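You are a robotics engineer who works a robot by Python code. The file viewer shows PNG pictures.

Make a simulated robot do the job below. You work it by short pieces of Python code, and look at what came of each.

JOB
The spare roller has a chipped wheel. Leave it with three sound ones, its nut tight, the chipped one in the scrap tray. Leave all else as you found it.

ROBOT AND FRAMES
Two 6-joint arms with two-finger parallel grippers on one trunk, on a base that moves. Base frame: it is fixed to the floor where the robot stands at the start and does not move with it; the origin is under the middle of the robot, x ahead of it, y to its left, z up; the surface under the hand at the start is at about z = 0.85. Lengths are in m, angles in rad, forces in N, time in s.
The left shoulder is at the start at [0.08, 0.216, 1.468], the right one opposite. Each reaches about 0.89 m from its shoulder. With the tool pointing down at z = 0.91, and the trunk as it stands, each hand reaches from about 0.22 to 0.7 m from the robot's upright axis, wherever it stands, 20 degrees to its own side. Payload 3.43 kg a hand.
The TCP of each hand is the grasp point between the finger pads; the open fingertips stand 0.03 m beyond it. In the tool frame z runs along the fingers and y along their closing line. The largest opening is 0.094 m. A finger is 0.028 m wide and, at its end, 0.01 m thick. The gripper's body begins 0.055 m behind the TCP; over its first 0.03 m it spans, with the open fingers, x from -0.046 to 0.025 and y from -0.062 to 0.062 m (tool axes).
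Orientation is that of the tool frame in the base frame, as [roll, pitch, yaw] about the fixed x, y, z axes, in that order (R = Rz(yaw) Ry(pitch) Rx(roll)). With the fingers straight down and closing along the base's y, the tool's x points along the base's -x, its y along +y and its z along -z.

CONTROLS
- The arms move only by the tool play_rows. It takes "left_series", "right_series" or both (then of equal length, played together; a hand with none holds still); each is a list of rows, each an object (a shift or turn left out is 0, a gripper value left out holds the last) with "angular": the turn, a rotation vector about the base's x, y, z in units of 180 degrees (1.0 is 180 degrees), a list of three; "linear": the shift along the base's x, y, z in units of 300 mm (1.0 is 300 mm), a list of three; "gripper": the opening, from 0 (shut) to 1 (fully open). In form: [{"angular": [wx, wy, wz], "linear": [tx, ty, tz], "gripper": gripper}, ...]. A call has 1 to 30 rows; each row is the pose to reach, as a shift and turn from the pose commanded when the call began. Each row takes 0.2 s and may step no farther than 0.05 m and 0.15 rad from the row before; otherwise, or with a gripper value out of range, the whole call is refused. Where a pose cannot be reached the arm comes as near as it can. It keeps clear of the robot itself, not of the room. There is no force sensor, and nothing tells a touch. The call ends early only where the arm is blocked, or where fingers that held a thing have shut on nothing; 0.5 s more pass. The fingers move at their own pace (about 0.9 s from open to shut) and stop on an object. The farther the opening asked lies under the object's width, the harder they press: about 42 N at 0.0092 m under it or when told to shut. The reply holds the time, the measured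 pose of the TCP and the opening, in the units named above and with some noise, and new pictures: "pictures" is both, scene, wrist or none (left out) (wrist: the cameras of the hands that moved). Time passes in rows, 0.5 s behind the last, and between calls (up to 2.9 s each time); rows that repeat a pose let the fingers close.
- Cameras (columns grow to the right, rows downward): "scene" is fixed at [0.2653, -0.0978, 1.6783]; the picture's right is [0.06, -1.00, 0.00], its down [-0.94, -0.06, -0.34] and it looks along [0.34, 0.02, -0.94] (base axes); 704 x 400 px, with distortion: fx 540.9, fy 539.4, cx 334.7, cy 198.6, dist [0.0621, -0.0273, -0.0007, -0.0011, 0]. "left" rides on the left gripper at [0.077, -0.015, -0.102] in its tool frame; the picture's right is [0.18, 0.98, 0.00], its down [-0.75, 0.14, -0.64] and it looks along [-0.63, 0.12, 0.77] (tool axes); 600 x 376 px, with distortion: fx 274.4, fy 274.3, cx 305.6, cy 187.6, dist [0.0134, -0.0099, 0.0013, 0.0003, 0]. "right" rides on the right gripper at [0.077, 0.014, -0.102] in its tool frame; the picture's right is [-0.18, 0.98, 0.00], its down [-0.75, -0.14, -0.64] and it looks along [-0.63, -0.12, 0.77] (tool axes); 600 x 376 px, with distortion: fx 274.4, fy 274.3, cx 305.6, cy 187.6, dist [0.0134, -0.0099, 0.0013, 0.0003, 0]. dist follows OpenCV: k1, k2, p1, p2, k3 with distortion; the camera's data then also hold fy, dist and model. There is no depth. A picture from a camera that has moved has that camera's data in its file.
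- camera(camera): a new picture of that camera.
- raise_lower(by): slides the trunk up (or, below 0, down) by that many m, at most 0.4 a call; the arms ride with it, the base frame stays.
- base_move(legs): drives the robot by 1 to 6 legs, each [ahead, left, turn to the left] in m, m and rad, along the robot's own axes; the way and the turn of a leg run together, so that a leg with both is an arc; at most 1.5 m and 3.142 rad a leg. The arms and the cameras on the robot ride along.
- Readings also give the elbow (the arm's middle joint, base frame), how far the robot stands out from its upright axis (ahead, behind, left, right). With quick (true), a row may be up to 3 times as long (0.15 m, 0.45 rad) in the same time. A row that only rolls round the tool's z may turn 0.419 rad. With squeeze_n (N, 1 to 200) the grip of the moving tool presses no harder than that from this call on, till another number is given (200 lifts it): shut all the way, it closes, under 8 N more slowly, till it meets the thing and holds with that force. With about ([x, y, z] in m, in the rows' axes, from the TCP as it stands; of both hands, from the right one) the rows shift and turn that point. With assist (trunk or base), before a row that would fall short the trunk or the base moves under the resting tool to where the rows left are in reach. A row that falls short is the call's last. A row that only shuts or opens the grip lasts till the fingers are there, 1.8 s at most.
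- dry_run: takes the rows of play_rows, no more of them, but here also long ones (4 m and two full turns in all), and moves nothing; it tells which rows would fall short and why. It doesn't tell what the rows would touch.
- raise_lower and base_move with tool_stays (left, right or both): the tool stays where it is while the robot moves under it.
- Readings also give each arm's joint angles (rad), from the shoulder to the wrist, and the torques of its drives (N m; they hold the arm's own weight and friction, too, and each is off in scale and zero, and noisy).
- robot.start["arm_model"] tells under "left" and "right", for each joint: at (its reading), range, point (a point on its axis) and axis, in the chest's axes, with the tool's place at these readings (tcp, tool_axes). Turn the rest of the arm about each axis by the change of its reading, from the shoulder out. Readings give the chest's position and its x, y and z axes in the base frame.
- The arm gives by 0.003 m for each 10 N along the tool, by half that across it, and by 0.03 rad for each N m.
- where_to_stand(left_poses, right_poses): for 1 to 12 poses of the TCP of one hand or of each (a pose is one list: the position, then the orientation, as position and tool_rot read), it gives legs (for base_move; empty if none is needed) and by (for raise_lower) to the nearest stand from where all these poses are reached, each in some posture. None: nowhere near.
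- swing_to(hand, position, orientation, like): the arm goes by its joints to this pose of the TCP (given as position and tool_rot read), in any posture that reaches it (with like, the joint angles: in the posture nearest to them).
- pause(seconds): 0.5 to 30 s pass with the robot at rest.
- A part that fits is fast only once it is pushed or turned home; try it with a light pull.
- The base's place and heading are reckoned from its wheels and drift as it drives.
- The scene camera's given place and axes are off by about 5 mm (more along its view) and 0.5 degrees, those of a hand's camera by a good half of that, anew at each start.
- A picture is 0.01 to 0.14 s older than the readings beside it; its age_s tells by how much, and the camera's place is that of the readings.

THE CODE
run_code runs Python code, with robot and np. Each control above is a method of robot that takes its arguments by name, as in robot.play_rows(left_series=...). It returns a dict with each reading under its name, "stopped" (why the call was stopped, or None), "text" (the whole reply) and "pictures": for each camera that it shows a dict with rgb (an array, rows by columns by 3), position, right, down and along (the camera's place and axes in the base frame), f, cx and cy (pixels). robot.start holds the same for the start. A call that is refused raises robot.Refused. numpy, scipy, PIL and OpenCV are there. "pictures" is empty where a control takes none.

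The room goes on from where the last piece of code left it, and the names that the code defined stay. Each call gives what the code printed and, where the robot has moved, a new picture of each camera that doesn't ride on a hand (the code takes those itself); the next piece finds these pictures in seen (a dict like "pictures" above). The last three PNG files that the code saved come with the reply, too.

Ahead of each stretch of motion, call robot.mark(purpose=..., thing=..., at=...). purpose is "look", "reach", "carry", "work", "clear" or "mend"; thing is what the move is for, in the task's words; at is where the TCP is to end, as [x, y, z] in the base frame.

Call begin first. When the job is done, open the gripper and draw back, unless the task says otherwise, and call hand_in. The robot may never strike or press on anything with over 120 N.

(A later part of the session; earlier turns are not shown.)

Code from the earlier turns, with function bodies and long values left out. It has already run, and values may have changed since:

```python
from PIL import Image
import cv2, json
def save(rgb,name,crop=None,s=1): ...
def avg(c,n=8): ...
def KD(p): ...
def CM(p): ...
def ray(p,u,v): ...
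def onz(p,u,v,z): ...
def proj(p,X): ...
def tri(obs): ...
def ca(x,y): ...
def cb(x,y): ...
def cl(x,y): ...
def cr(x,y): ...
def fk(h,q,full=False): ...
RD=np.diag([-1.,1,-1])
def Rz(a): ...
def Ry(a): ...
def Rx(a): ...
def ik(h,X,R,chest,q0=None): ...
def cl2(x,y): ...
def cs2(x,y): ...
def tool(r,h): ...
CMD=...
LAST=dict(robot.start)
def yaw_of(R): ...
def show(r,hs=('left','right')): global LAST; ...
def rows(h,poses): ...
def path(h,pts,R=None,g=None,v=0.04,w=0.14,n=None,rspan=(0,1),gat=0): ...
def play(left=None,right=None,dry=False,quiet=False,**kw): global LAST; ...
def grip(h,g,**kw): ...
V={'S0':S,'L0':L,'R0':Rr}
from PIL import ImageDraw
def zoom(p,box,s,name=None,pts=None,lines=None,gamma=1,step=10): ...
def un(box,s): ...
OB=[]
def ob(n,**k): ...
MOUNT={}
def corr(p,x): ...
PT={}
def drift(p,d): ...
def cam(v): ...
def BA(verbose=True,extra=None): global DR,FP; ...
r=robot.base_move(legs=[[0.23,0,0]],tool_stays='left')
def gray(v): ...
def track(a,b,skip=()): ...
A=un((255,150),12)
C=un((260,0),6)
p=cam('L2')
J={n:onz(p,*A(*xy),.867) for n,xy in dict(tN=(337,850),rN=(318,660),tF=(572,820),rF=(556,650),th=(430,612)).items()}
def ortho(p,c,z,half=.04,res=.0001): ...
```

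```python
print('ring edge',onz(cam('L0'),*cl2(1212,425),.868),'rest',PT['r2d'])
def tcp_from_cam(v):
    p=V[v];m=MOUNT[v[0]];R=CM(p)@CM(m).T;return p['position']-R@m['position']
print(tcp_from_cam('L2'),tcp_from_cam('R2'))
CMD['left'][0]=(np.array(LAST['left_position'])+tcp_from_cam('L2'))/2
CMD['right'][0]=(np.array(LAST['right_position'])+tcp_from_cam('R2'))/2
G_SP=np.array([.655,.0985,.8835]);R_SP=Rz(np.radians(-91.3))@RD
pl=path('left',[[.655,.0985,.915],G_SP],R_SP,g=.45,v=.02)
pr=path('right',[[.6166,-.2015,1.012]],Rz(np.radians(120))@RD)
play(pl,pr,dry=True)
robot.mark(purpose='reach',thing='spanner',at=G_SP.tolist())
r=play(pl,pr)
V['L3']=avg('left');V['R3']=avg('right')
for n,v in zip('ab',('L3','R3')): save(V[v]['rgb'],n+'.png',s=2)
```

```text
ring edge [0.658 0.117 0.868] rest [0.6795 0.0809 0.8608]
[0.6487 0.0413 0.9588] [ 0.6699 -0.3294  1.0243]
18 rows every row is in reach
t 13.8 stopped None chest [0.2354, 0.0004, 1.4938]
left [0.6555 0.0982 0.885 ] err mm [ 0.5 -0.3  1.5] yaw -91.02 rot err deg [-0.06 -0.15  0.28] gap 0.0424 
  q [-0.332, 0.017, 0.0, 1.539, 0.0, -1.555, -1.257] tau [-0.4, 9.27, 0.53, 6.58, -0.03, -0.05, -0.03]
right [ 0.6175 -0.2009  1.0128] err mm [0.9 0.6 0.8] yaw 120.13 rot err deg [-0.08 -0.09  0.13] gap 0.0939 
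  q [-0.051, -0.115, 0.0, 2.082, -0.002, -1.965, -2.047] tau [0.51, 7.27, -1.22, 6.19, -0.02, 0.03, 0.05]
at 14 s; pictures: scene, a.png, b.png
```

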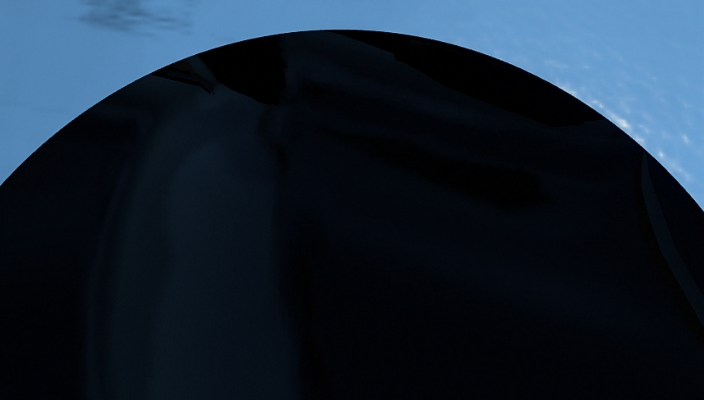

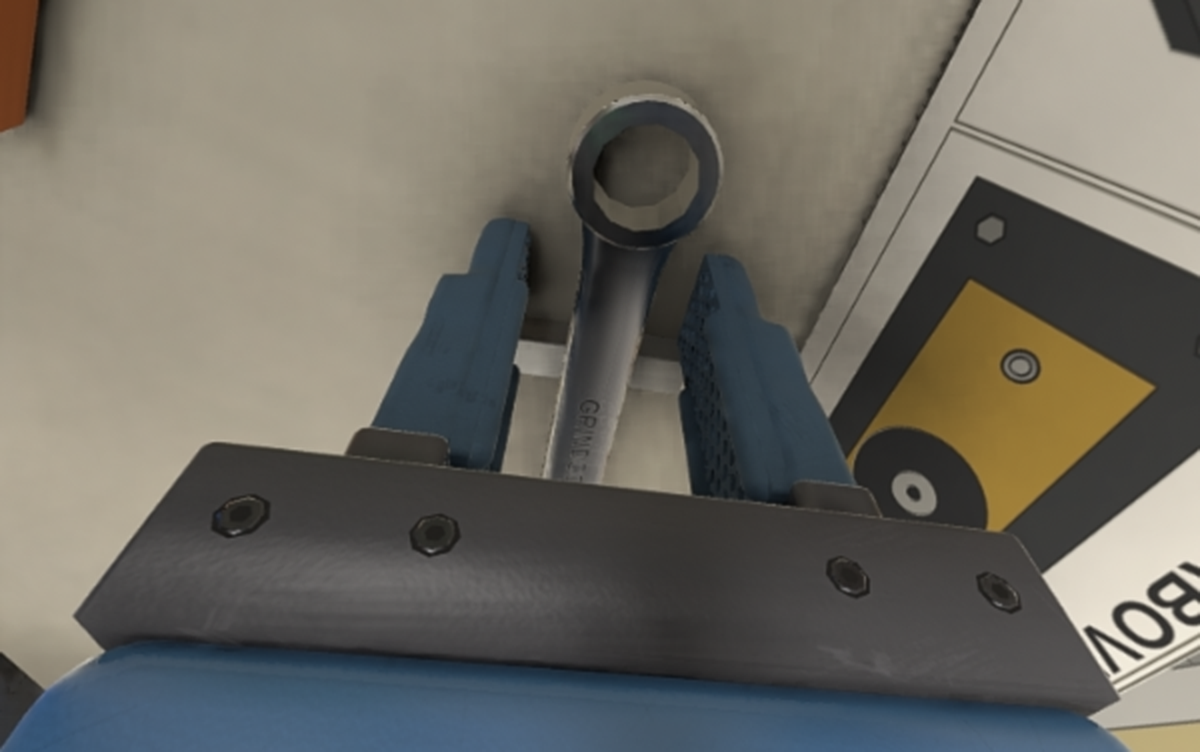

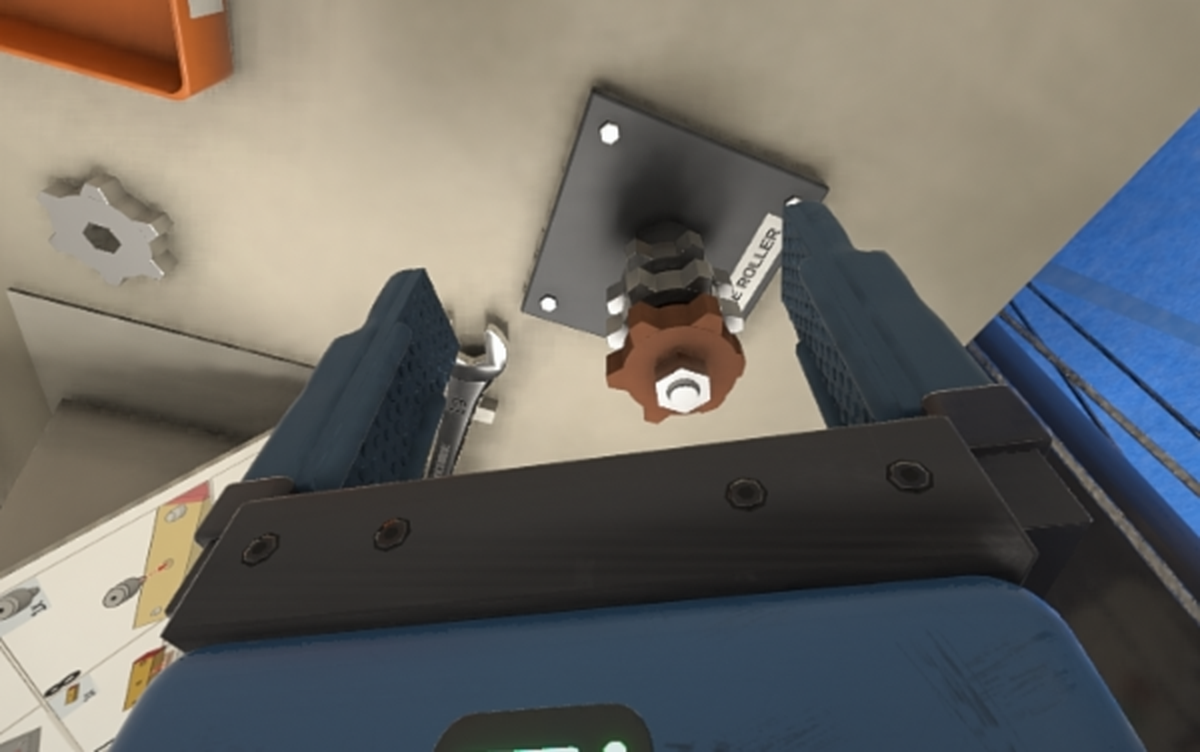

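```python
r=grip('left',0.0)
V['L4']=avg('left');V['R4']=avg('right')
zoom(V['R3'],(215,30,425,240),6,'a.png');zoom(V['R3'],(295,105,385,220),10,'b.png');zoom(V['L4'],(220,30,400,250),4,'c.png')
```

```text
t 14.9 stopped None chest [0.2353, 0.0003, 1.4938]
left [0.6556 0.0982 0.8852] err mm [ 0.6 -0.3  1.7] yaw -91.36 rot err deg [-0.06 -0.09 -0.06] gap 0.0184 
  q [-0.332, 0.019, 0.0, 1.538, 0.0, -1.555, -1.264] tau [0.06, 9.44, 0.9, 6.66, -0.03, 0.03, -0.06]
at 15 s; pictures: scene, a.png, b.png, c.png
```

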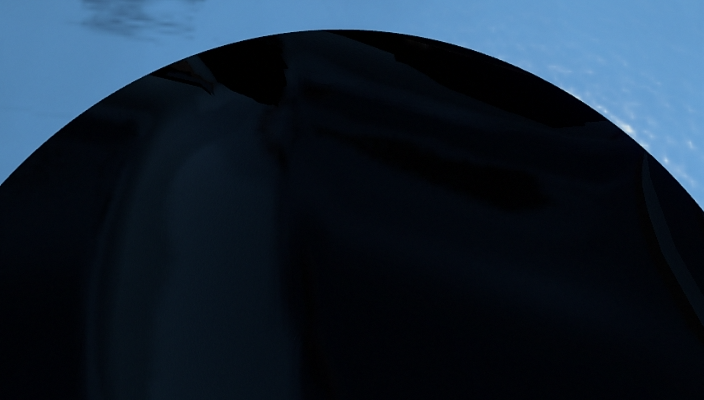

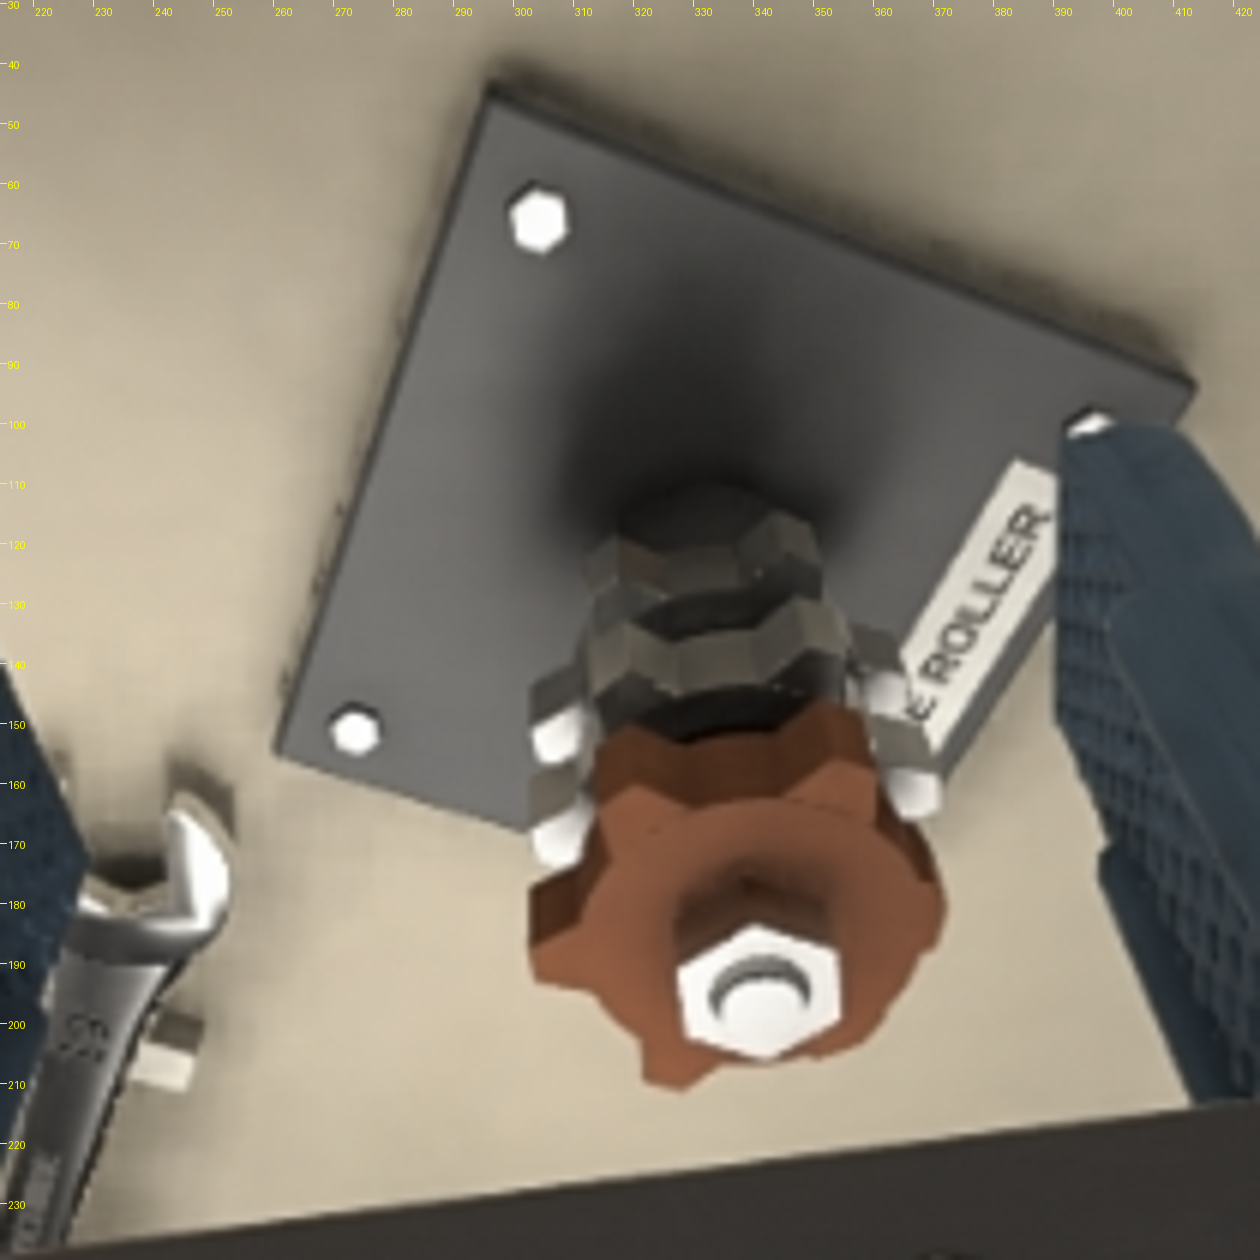

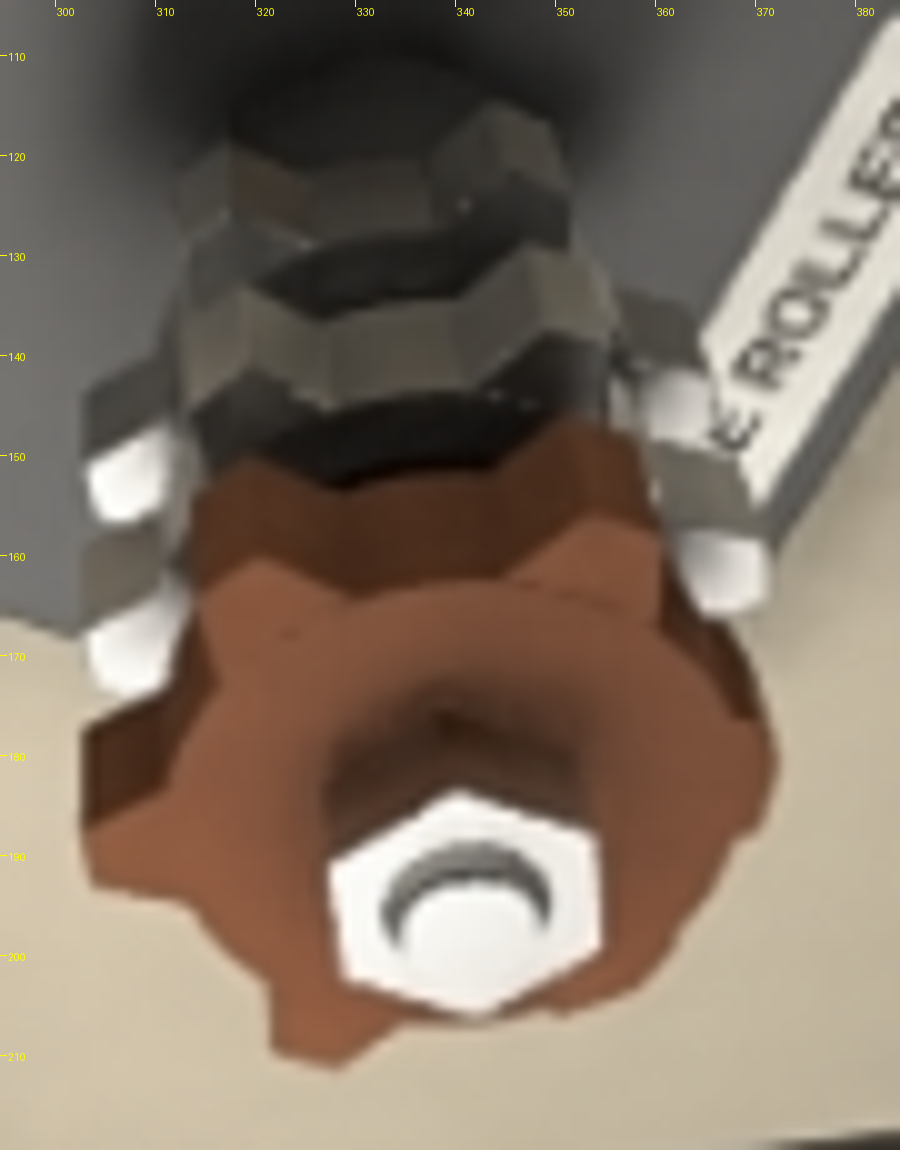

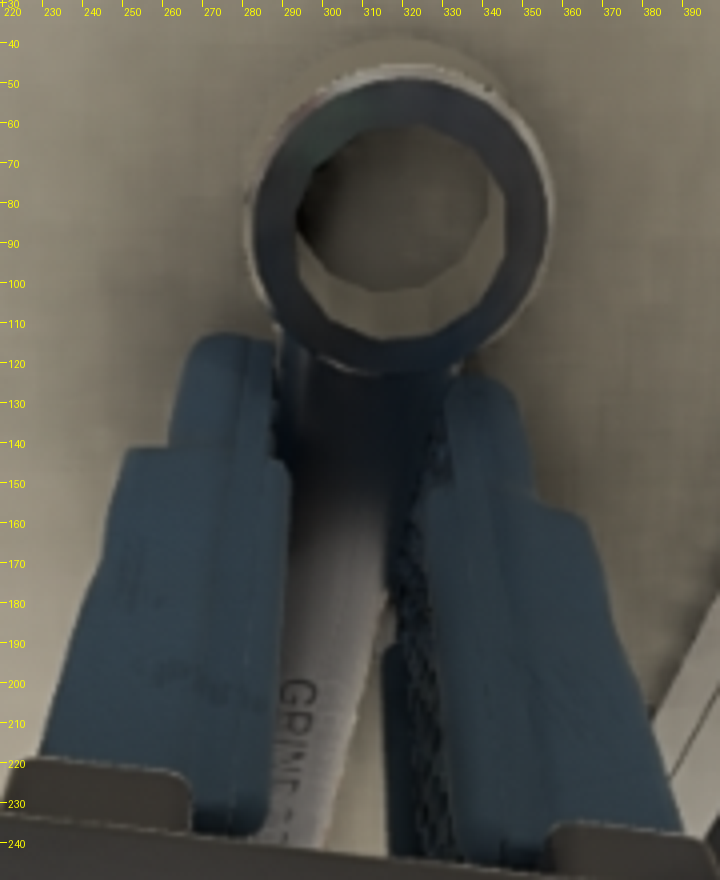

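```python
A=un((215,30),6);B=un((295,105),10)
c0=PT['stud'].copy();s0=cam('S0')
def fromortho(p,c,z,x,y): return proj(p,[c[0]-(y-400)*1e-4,c[1]-(x-400)*1e-4,z])[0]
for n,so,rb in (('n0',(401,295),(329,866)),('n60',(303,352),(344,980)),('n120',(302,458),(480,1019)),('n180',(400,519),(601,944)),('n240',(497,462),(595,836)),('n300',(497,352),(459,790))):
    ob(n,S0=fromortho(s0,c0,.962,*so),R3=B(*rb))
ob('stud',R3=B(472,935));ob('toothL',R3=B(305,1062))
ob('toothR',S0=fromortho(s0,c0,.962,672,447),R3=B(630,527));ob('tooth30',S0=fromortho(s0,c0,.962,258,203),R3=B(88,857));ob('tooth330',S0=fromortho(s0,c0,.962,533,208),R3=B(226,574))
ob('boltFL',R3=A(356,733));ob('plateFL',R3=A(277,755));ob('boltFR',R3=A(539,221),S0=ca(641,282));ob('plateFR',R3=A(492,100),S0=ca(704,242));ob('plateNR',R3=A(1196,390),S0=ca(689,791))
ob('r1b',R3=A(185,1092));ob('r1a',R3=A(197,1054));ob('n19',R3=A(84,1038));ob('loose',R3=(102/2-.5,238/2-.5));ob('jawtipN',R3=A(168,812))
ob('footFR',R3=(8/2-.5,291/2-.5),R2=un((490,130),10)(766,692),S0=cb(153,55))
ob('dot4',L3=(914/2-.5,493/2-.5));ob('dot5',L3=(1020/2-.5,367/2-.5),L0=un((130,30),5)(1074,823));ob('dot6',L3=(990/2-.5,229/2-.5),L0=un((130,30),5)(1151,762))
BA(['stud','toothL','toothR','tooth30','tooth330','n0','n60','n120','n180','n240','n300','loose','plateFLb','plateFL','plateFR','plateNR','plateNL','jawtipN','jawtipF','footFR','r1a','r2a','n19'])
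N=np.array([PT['n%d'%a] for a in range(0,360,60)]);NUT=N.mean(0);print(NUT,[round(np.degrees(np.arctan2(*(n-NUT)[[1,0]])),1) for n in N],np.linalg.norm((N-NUT)[:,:2],axis=1))
im=Image.new('RGB',(1200,1000));im.paste(zoom(V['R3'],(205,140,265,240),10),(0,0));im.paste(zoom(V['R4'],(205,140,265,240),10),(600,0));im.save('a.png')
```

```text
L0 rms 0.18 []
L1 rms 0.17 []
L2 rms 0.22 []
L3 rms 0.01 []
R0 rms 0.2 []
R2 rms 0.21 []
R3 rms 0.18 []
S0 rms 0.18 []
{'S': array([-0.0034, -0.0007,  0.003 ,  0.0079, -0.0072,  0.0005]), 'L': array([ 0.0008, -0.001 ,  0.0113,  0.0031, -0.0004, -0.0005]), 'R': array([ 0.0009,  0.0006,  0.0016, -0.0017,  0.0056, -0.0068])} [0.0134 0.0299 0.0018 0.0002 0.0003]
footFR [ 0.9017 -0.0119  0.8502] [1.7 1.4 1.7]
jawtipF [ 0.667 -0.081  0.865] [0.6 0.9 1.2]
jawtipN [ 0.6481 -0.086   0.8653] [0.5 0.6 0.9]
loose [ 0.8374 -0.0733  0.8606] [1.  0.8 1.1]
n0 [ 0.5833 -0.1575  0.9622] [0.6 0.7 1.1]
n120 [ 0.5667 -0.1476  0.9627] [0.6 0.8 1.1]
n180 [ 0.5611 -0.1572  0.962 ] [0.6 0.7 1.1]
n19 [ 0.6523 -0.023   0.8648] [0.4 0.6 0.9]
n240 [ 0.5666 -0.1669  0.9625] [0.6 0.7 1.1]
n300 [ 0.5774 -0.1672  0.9623] [0.6 0.7 1.1]
n60 [ 0.5778 -0.1475  0.9622] [0.6 0.8 1.1]
plateFL [ 0.6324 -0.0994  0.8573] [0.5 0.6 0.9]
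plateFLb [ 0.6323 -0.0994  0.8477] [0.5 0.9 1.3]
plateFR [ 0.6299 -0.2174  0.8577] [0.6 0.7 2. ]
plateNL [ 0.5143 -0.0974  0.8577] [0.6 0.6 0.8]
plateNR [ 0.5122 -0.2156  0.8572] [0.8 0.6 1.5]
r1a [ 0.6295 -0.02    0.8581] [0.4 0.6 0.9]
r2a [0.6306 0.0695 0.8581] [0.4 0.5 1.3]
stud [ 0.5721 -0.1573  0.9646] [0.5 0.6 0.8]
tooth30 [ 0.5971 -0.144   0.9519] [0.5 0.8 1.1]
tooth330 [ 0.5967 -0.172   0.9515] [0.5 0.7 1.2]
toothL [ 0.5726 -0.1286  0.9517] [0.5 0.6 0.8]
toothR [ 0.5719 -0.186   0.9526] [0.6 0.7 1.2]
[ 0.5721 -0.1573  0.9623] [np.float64(-0.9), np.float64(60.1), np.float64(119.2), np.float64(179.4), np.float64(-120.2), np.float64(-61.9)] [0.0111 0.0113 0.0111 0.011  0.0111 0.0112]
at 15 s; pictures: a.png
```

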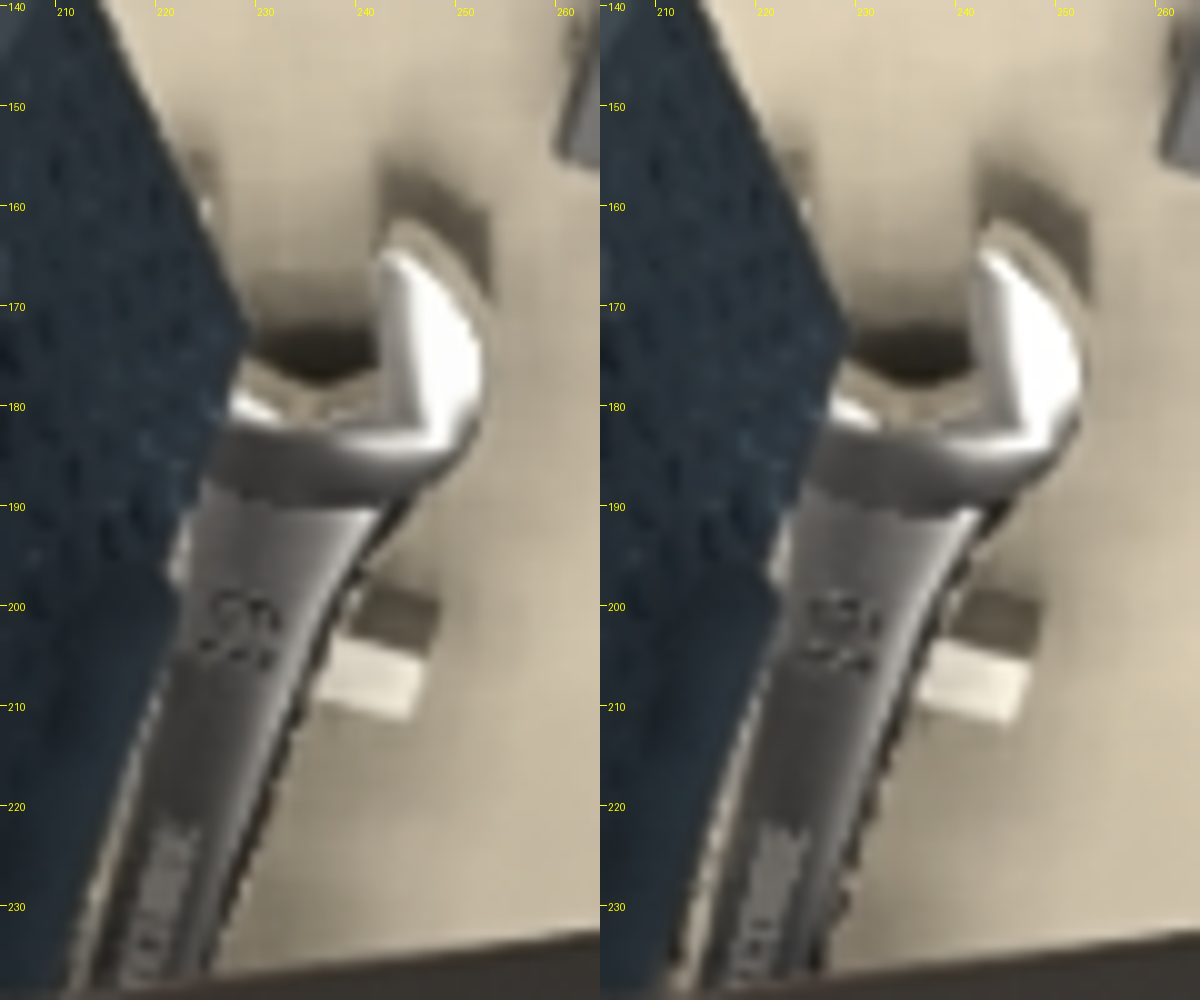

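```python
SEAT=R_SP.T@(np.array([.6548,-.0683,.8615])-G_SP);JOFF=np.radians(-76.4+91.3)
def u(a): return np.array([np.cos(a),np.sin(a),0])
def sp_pose(jdeg,back=0,dz=0,side=0):
    j=np.radians(jdeg);R=Rz(j-JOFF)@RD
    return np.array([NUT[0],NUT[1],.9575+dz])-back*u(j)+side*u(j+np.pi/2)-R@SEAT,R
X,R=sp_pose(-60.8,.046,.003);print(X)
pl=path('left',[G_SP+[0,0,.03],G_SP+[-.03,-.005,.085],X+[.025,.025,.004],X],R,v=.035,rspan=(.25,1))
play(pl,dry=True)
robot.mark(purpose='carry',thing='spanner to the nut',at=X.tolist())
r=play(pl)
V['L5']=avg('left');V['R5']=avg('right')
zoom(V['R5'],(295,165,385,240),12,'a.png');zoom(V['L5'],(220,30,400,250),4,'b.png');save(V['L5']['rgb'],'c.png')
```

```text
[0.505  0.0436 0.9825]
11 rows every row is in reach
t 16.2 stopped stopped in row 5 (left hand): the held thing left the tool; the commanded pose is now the measured one chest [0.2345, 0.0003, 1.4938]
left [0.6354 0.0937 0.9622] err mm [130.4  50.1 -20.3] yaw -88.73 rot err deg [  0.    -0.03 -13.03] gap 0.0002 
  q [-0.363, -0.035, 0.0, 1.834, 0.0, -1.798, -1.185] tau [-0.08, 9.39, 0.67, 6.28, 0.06, -0.09, -0.07]
time: 16.2
left_position: [0.6354, 0.0937, 0.9622]
left_tool_rot: [3.141, 0.0, 1.593]
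left_finger_gap: 0.0002
left_joint angles: [-0.363, -0.035, 0.0, 1.834, 0.0, -1.798, -1.185]
left_joint torques: [-0.08, 9.39, 0.67, 6.28, 0.06, -0.09, -0.07]
left_elbow: [0.3393, 0.2046, 1.1305]
right_position: [0.6171, -0.201, 1.0124]
right_tool_rot: [-3.141, -0.002, -1.047]
right_finger_gap: 0.0939
right_joint angles: [-0.051, -0.115, 0.0, 2.08, -0.002, -1.965, -2.044]
right_joint torques: [0.14, 7.18, -1.2, 7.08, -0.11, -0.11, -0.02]
right_elbow: [0.3107, -0.215, 1.129]
left joints allow a turn about the tool's z of: [1.745, -4.189]
trunk travel left (down, up): [-0.825, 0.015]
robot x, y, heading: [0.2324, -0.0005, -0.006]
stands out: [0.449, 0.373, 0.306, 0.305]
chest position: [0.2345, 0.0003, 1.4938]
chest axes: [[1.0, -0.0005, 0.0005], [0.0005, 1.0, 0.0], [-0.0005, 0.0, 1.0]]
stopped in row 5 (left hand): the held thing left the tool; the commanded pose is now the measured one
at 16 s; pictures: scene, a.png, b.png, c.png
```

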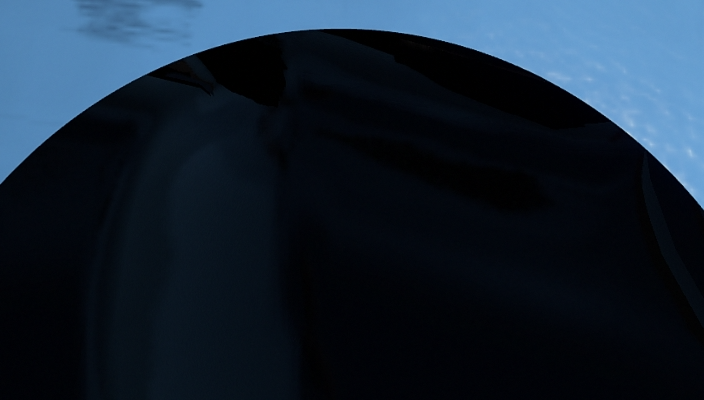

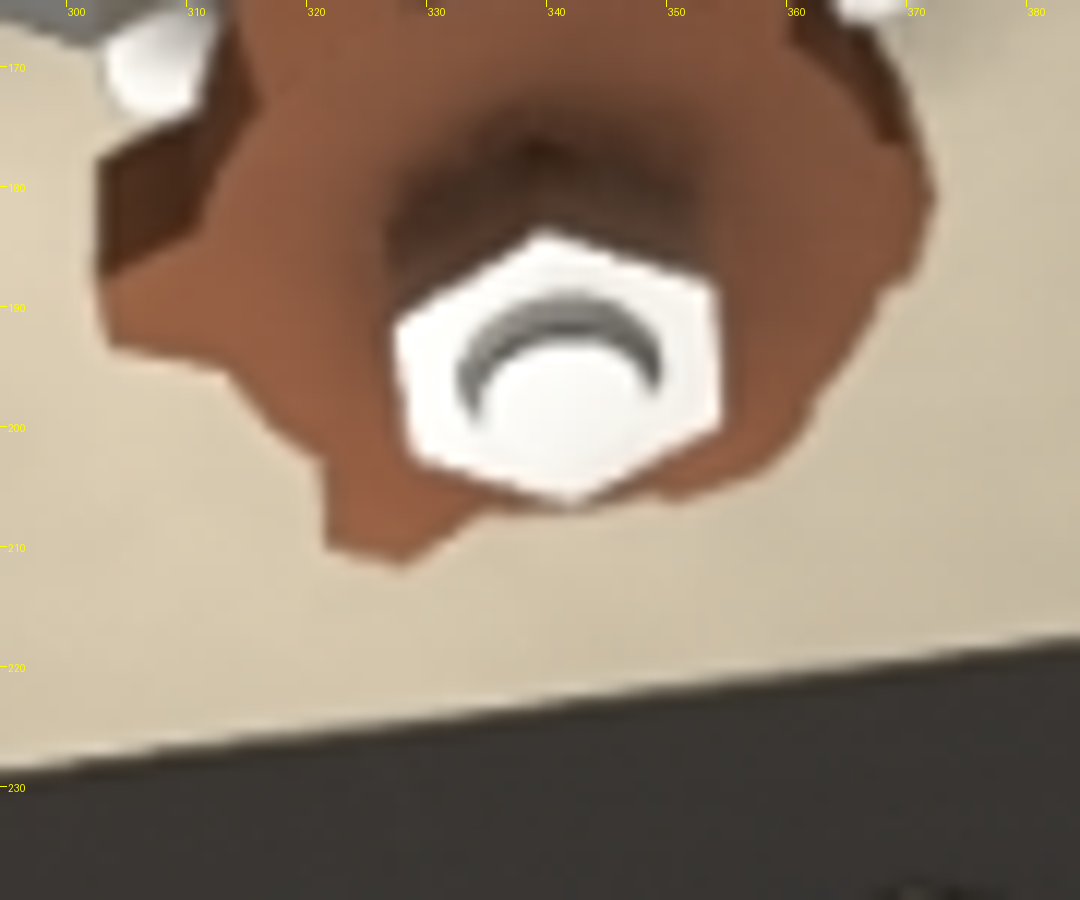

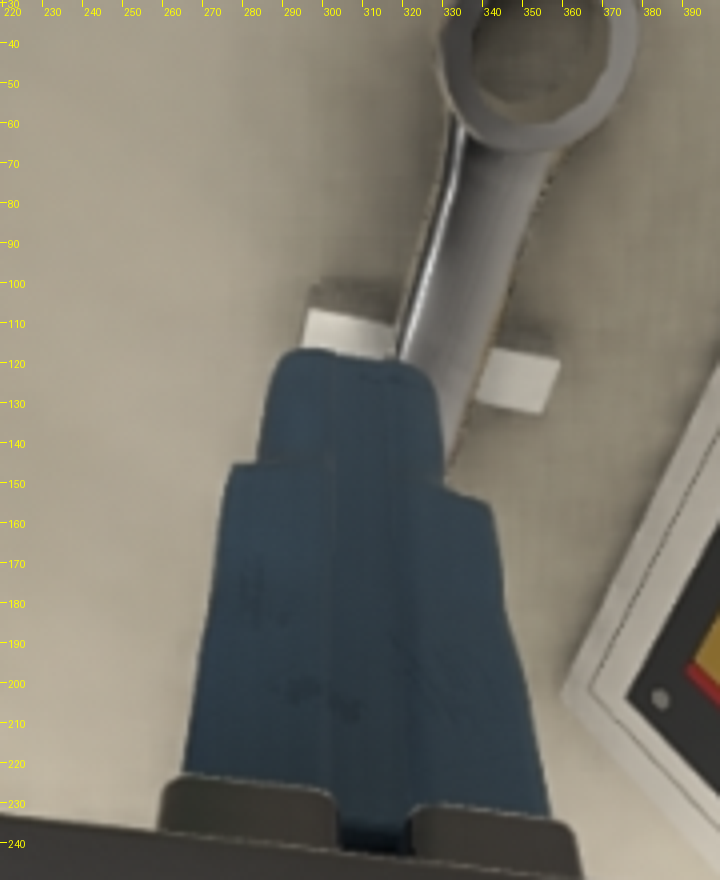

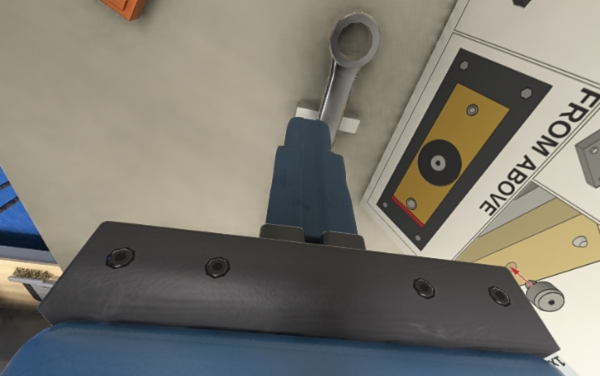

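```python
def resync(h,v=None):
    X,R=tool(LAST,h)
    if v: X=(X+tcp_from_cam(v))/2
    CMD[h]=[X,R]
resync('left','L5');print(CMD['left'])
ob('dot4',L5=(438,162.5));ob('dot5',L5=(471.5,109.5));ob('dot6',L5=(526,94));ob('dot3',L5=(411,204));ob('dot1',L5=(384.5,204))
im=Image.new('RGB',(1200,1000));im.paste(zoom(V['R3'],(205,140,265,240),10),(0,0));im.paste(zoom(V['R5'],(205,140,265,240),10),(600,0));im.save('a.png')
im=Image.new('RGB',(1600,800));im.paste(ortho(cam('L3'),(.655,.1),.863,.06,.00015),(0,0));im.paste(ortho(cam('L5'),(.655,.1),.863,.06,.00015),(800,0));im.save('b.png')
im=Image.new('RGB',(1400,800));im.paste(ortho(cam('L0'),(.655,.03),.863,.14,.0002).crop((0,500,1400,900)),(0,0));im.paste(ortho(cam('L2'),(.655,.03),.863,.14,.0002).crop((0,500,1400,900)),(0,400));im.save('c.png')
```

```text
[array([0.6344, 0.0932, 0.9613]), array([[-0.0222,  0.9998,  0.0006],
       [ 0.9998,  0.0222,  0.    ],
       [-0.    ,  0.0006, -1.    ]])]
at 16 s; pictures: a.png, b.png, c.png
```

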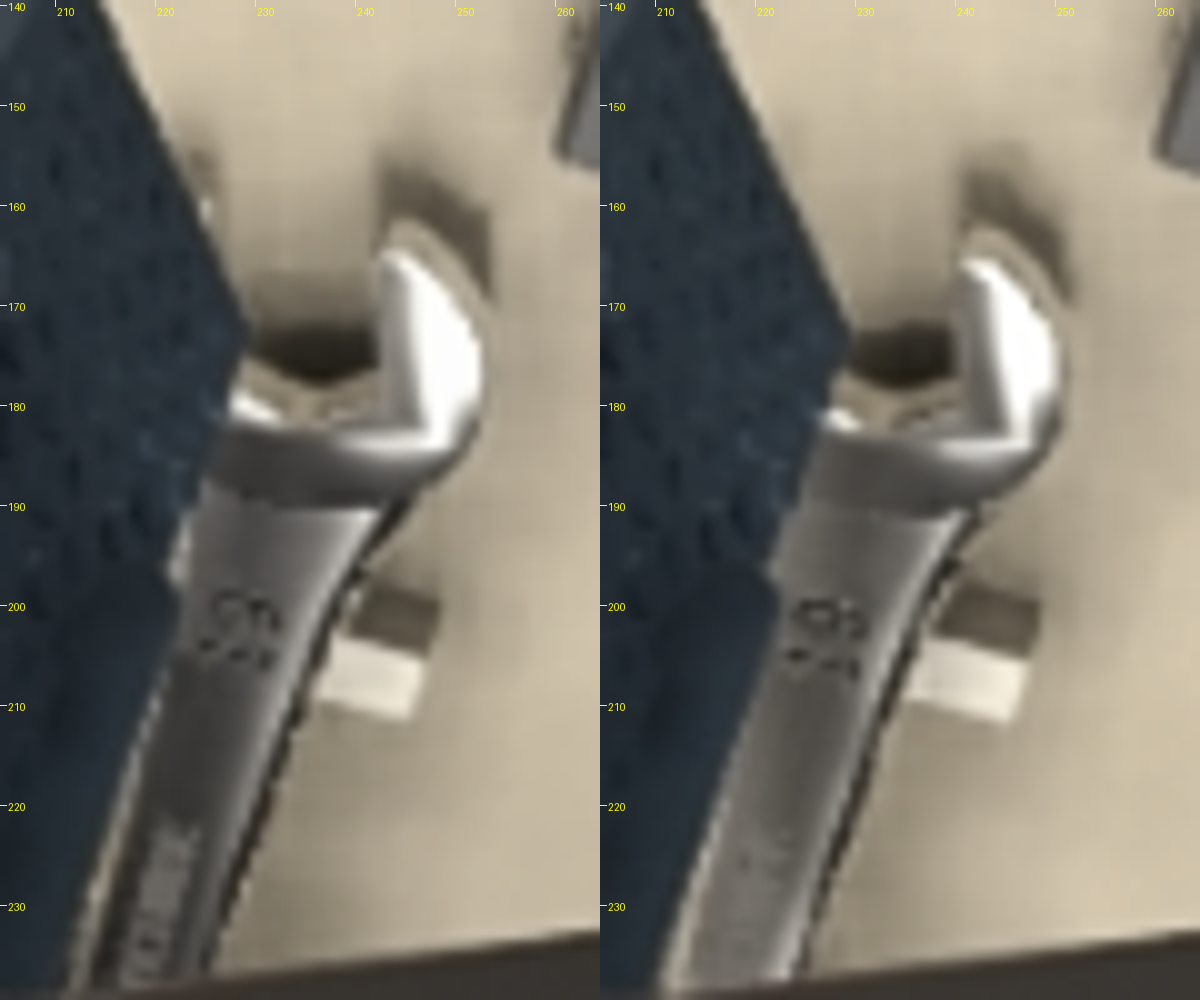

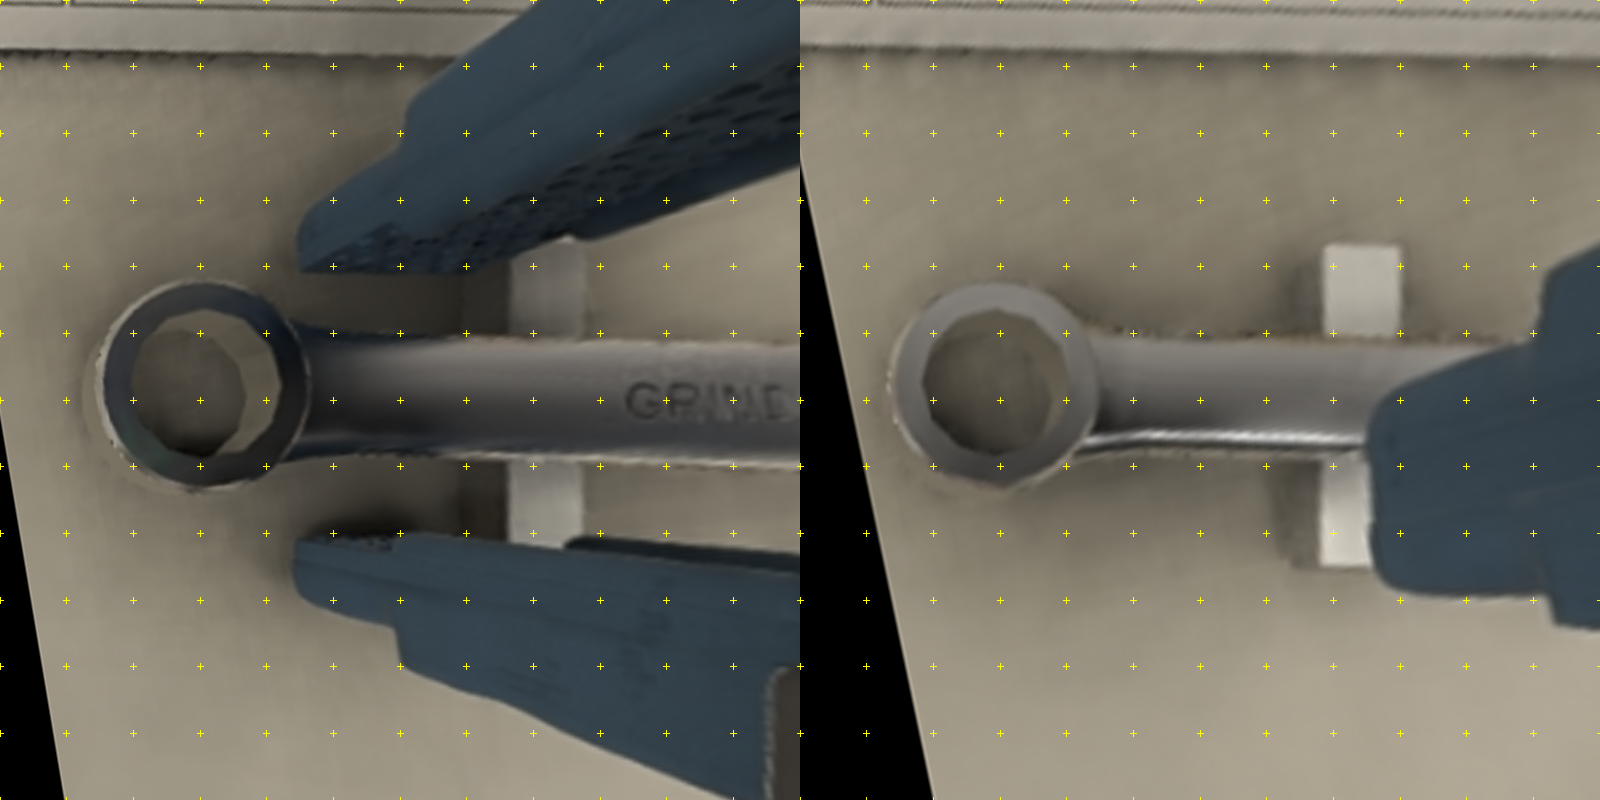

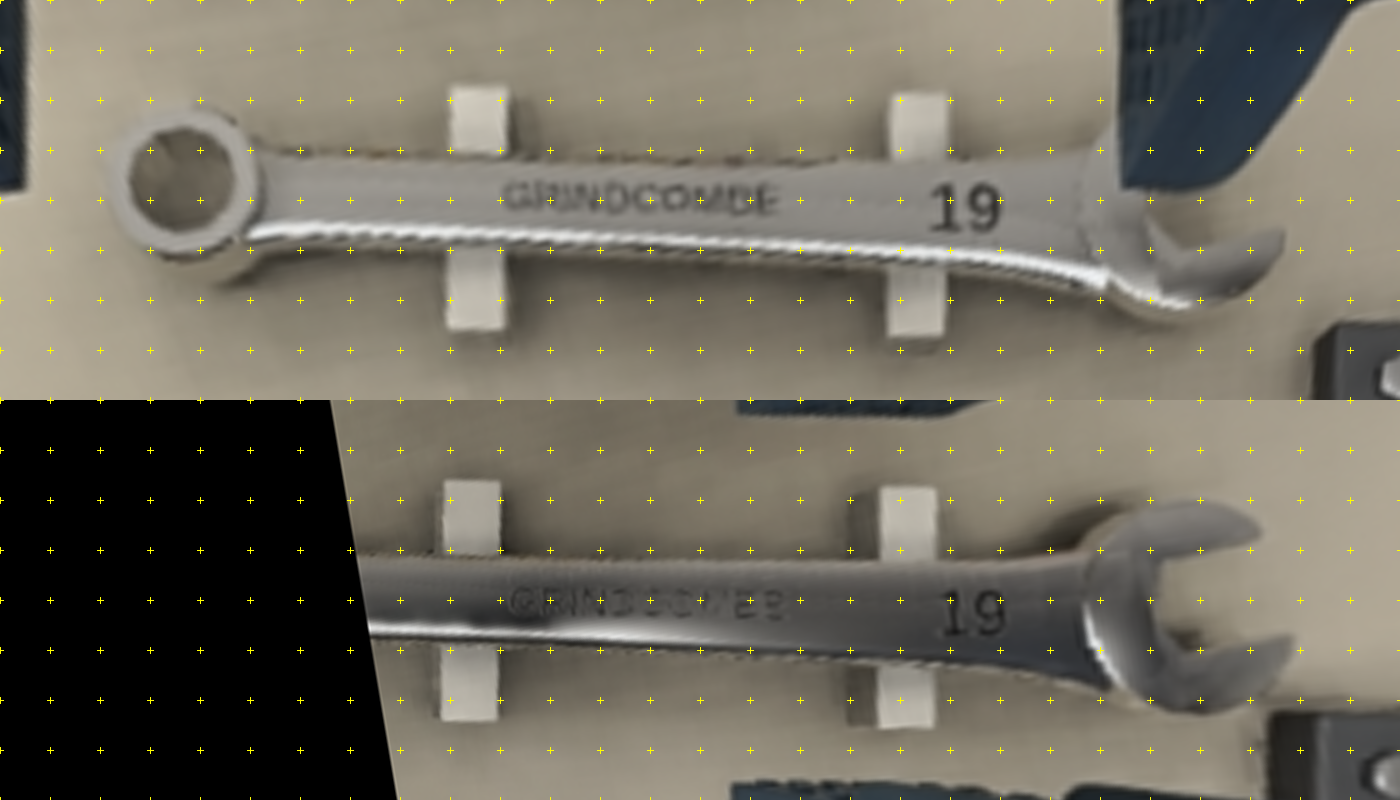

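```python
G_SP=np.array([.654,.040,.8808]);R_SP=Rz(np.radians(-90.6))@RD
robot.mark(purpose='mend',thing='spanner',at=G_SP.tolist())
r=play(path('left',[[.654,.040,.912],G_SP],R_SP,g=.45,v=.02))
V['L6']=avg('left')
r=grip('left',0.0)
V['L7']=avg('left');V['R7']=avg('right')
im=Image.new('RGB',(1440,1000));im.paste(zoom(V['L6'],(220,0,400,250),4),(0,0));im.paste(zoom(V['L7'],(220,0,400,250),4),(720,0));im.save('a.png')
im=Image.new('RGB',(1200,1000));im.paste(zoom(V['R5'],(205,140,265,240),10),(0,0));im.paste(zoom(V['R7'],(205,140,265,240),10),(600,0));im.save('b.png')
```

```text
t 18.1 stopped None chest [0.2346, 0.0002, 1.4935]
left [0.6554 0.04   0.8805] err mm [ 1.4  0.  -0.3] yaw -90.56 rot err deg [-0.06  0.21  0.04] gap 0.0428 
  q [-0.475, 0.084, 0.0, 1.445, 0.003, -1.532, -1.108] tau [-0.17, 10.58, 0.88, 7.19, -0.05, -0.05, -0.03]
t 19.0 stopped None chest [0.2345, 0.0004, 1.4935]
left [0.6553 0.0399 0.881 ] err mm [ 1.3 -0.1  0.2] yaw -90.73 rot err deg [-0.18 -0.32 -0.13] gap 0.0191 
  q [-0.476, 0.08, 0.0, 1.452, 0.0, -1.527, -1.105] tau [-0.04, 10.93, 0.55, 7.02, -0.01, 0.03, -0.08]
at 19 s; pictures: scene, a.png, b.png
```

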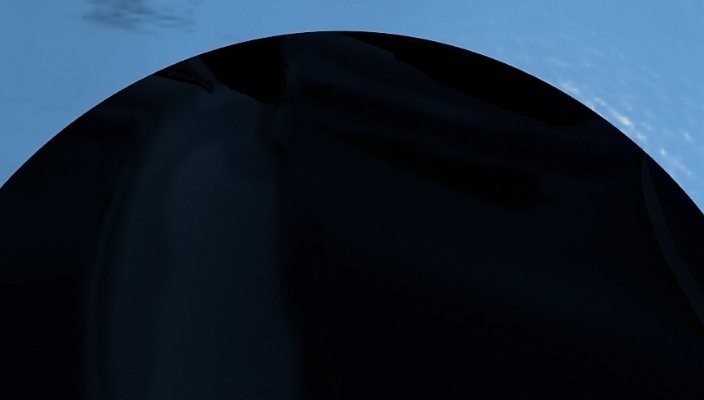

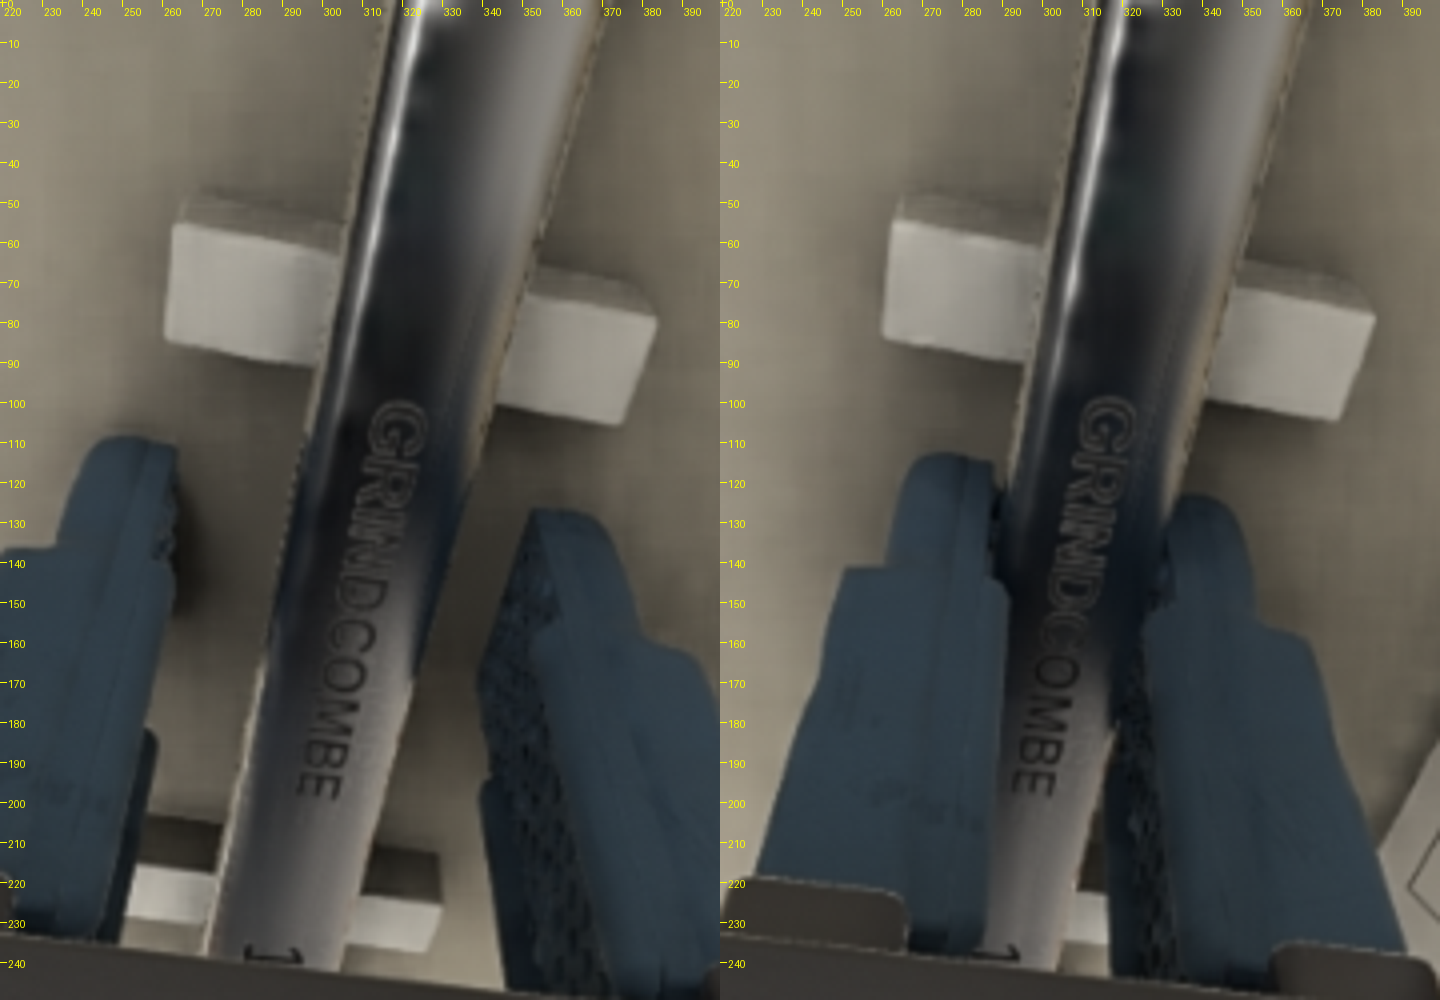

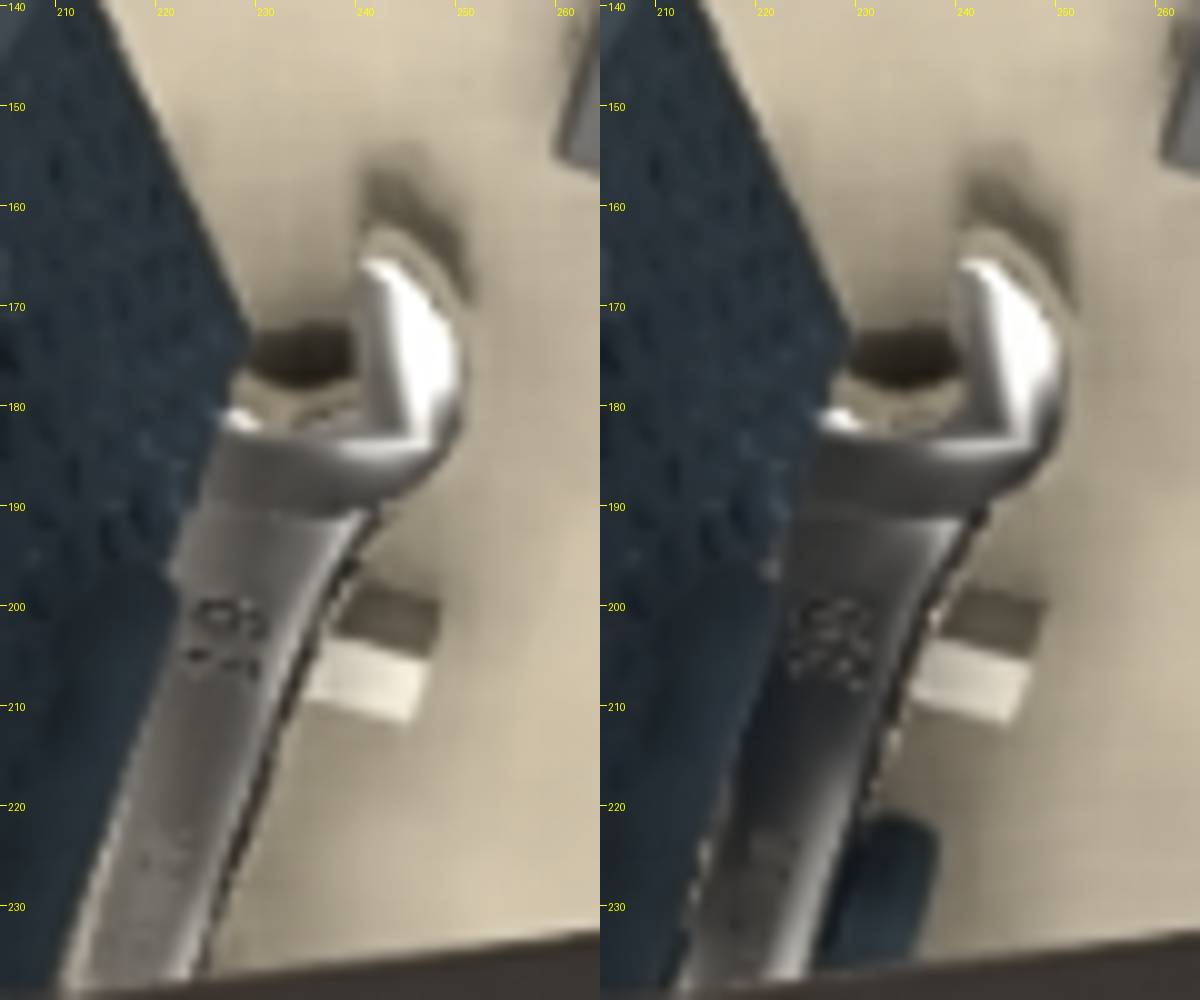

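```python
SEAT=R_SP.T@(np.array([.6568,-.0678,.8615])-G_SP)
X,R=sp_pose(-60.8,.046,.003)
robot.mark(purpose='carry',thing='spanner to the nut',at=X.tolist())
r=play(path('left',[G_SP+[0,0,.022]],v=.009))
V['L8']=avg('left');V['R8']=avg('right')
im=Image.new('RGB',(1440,1000));im.paste(zoom(V['L7'],(220,0,400,250),4),(0,0));im.paste(zoom(V['L8'],(220,0,400,250),4),(720,0));im.save('a.png')
t=onz(cam('R3'),241,165.5,.8653)
zoom(V['R8'],(205,140,265,240),10,'b.png',pts=proj(cam('R3'),[t,t+[0,0,.022]]))
```

```text
t 20.2 stopped None chest [0.2347, 0.0003, 1.4935]
left [0.6544 0.0407 0.9038] err mm [0.4 0.7 1. ] yaw -90.73 rot err deg [-0.06 -0.32 -0.13] gap 0.0191 
  q [-0.475, 0.07, 0.0, 1.536, -0.002, -1.6, -1.107] tau [0.06, 11.58, 0.96, 7.43, -0.01, -0.06, -0.08]
at 20 s; pictures: scene, a.png, b.png
```

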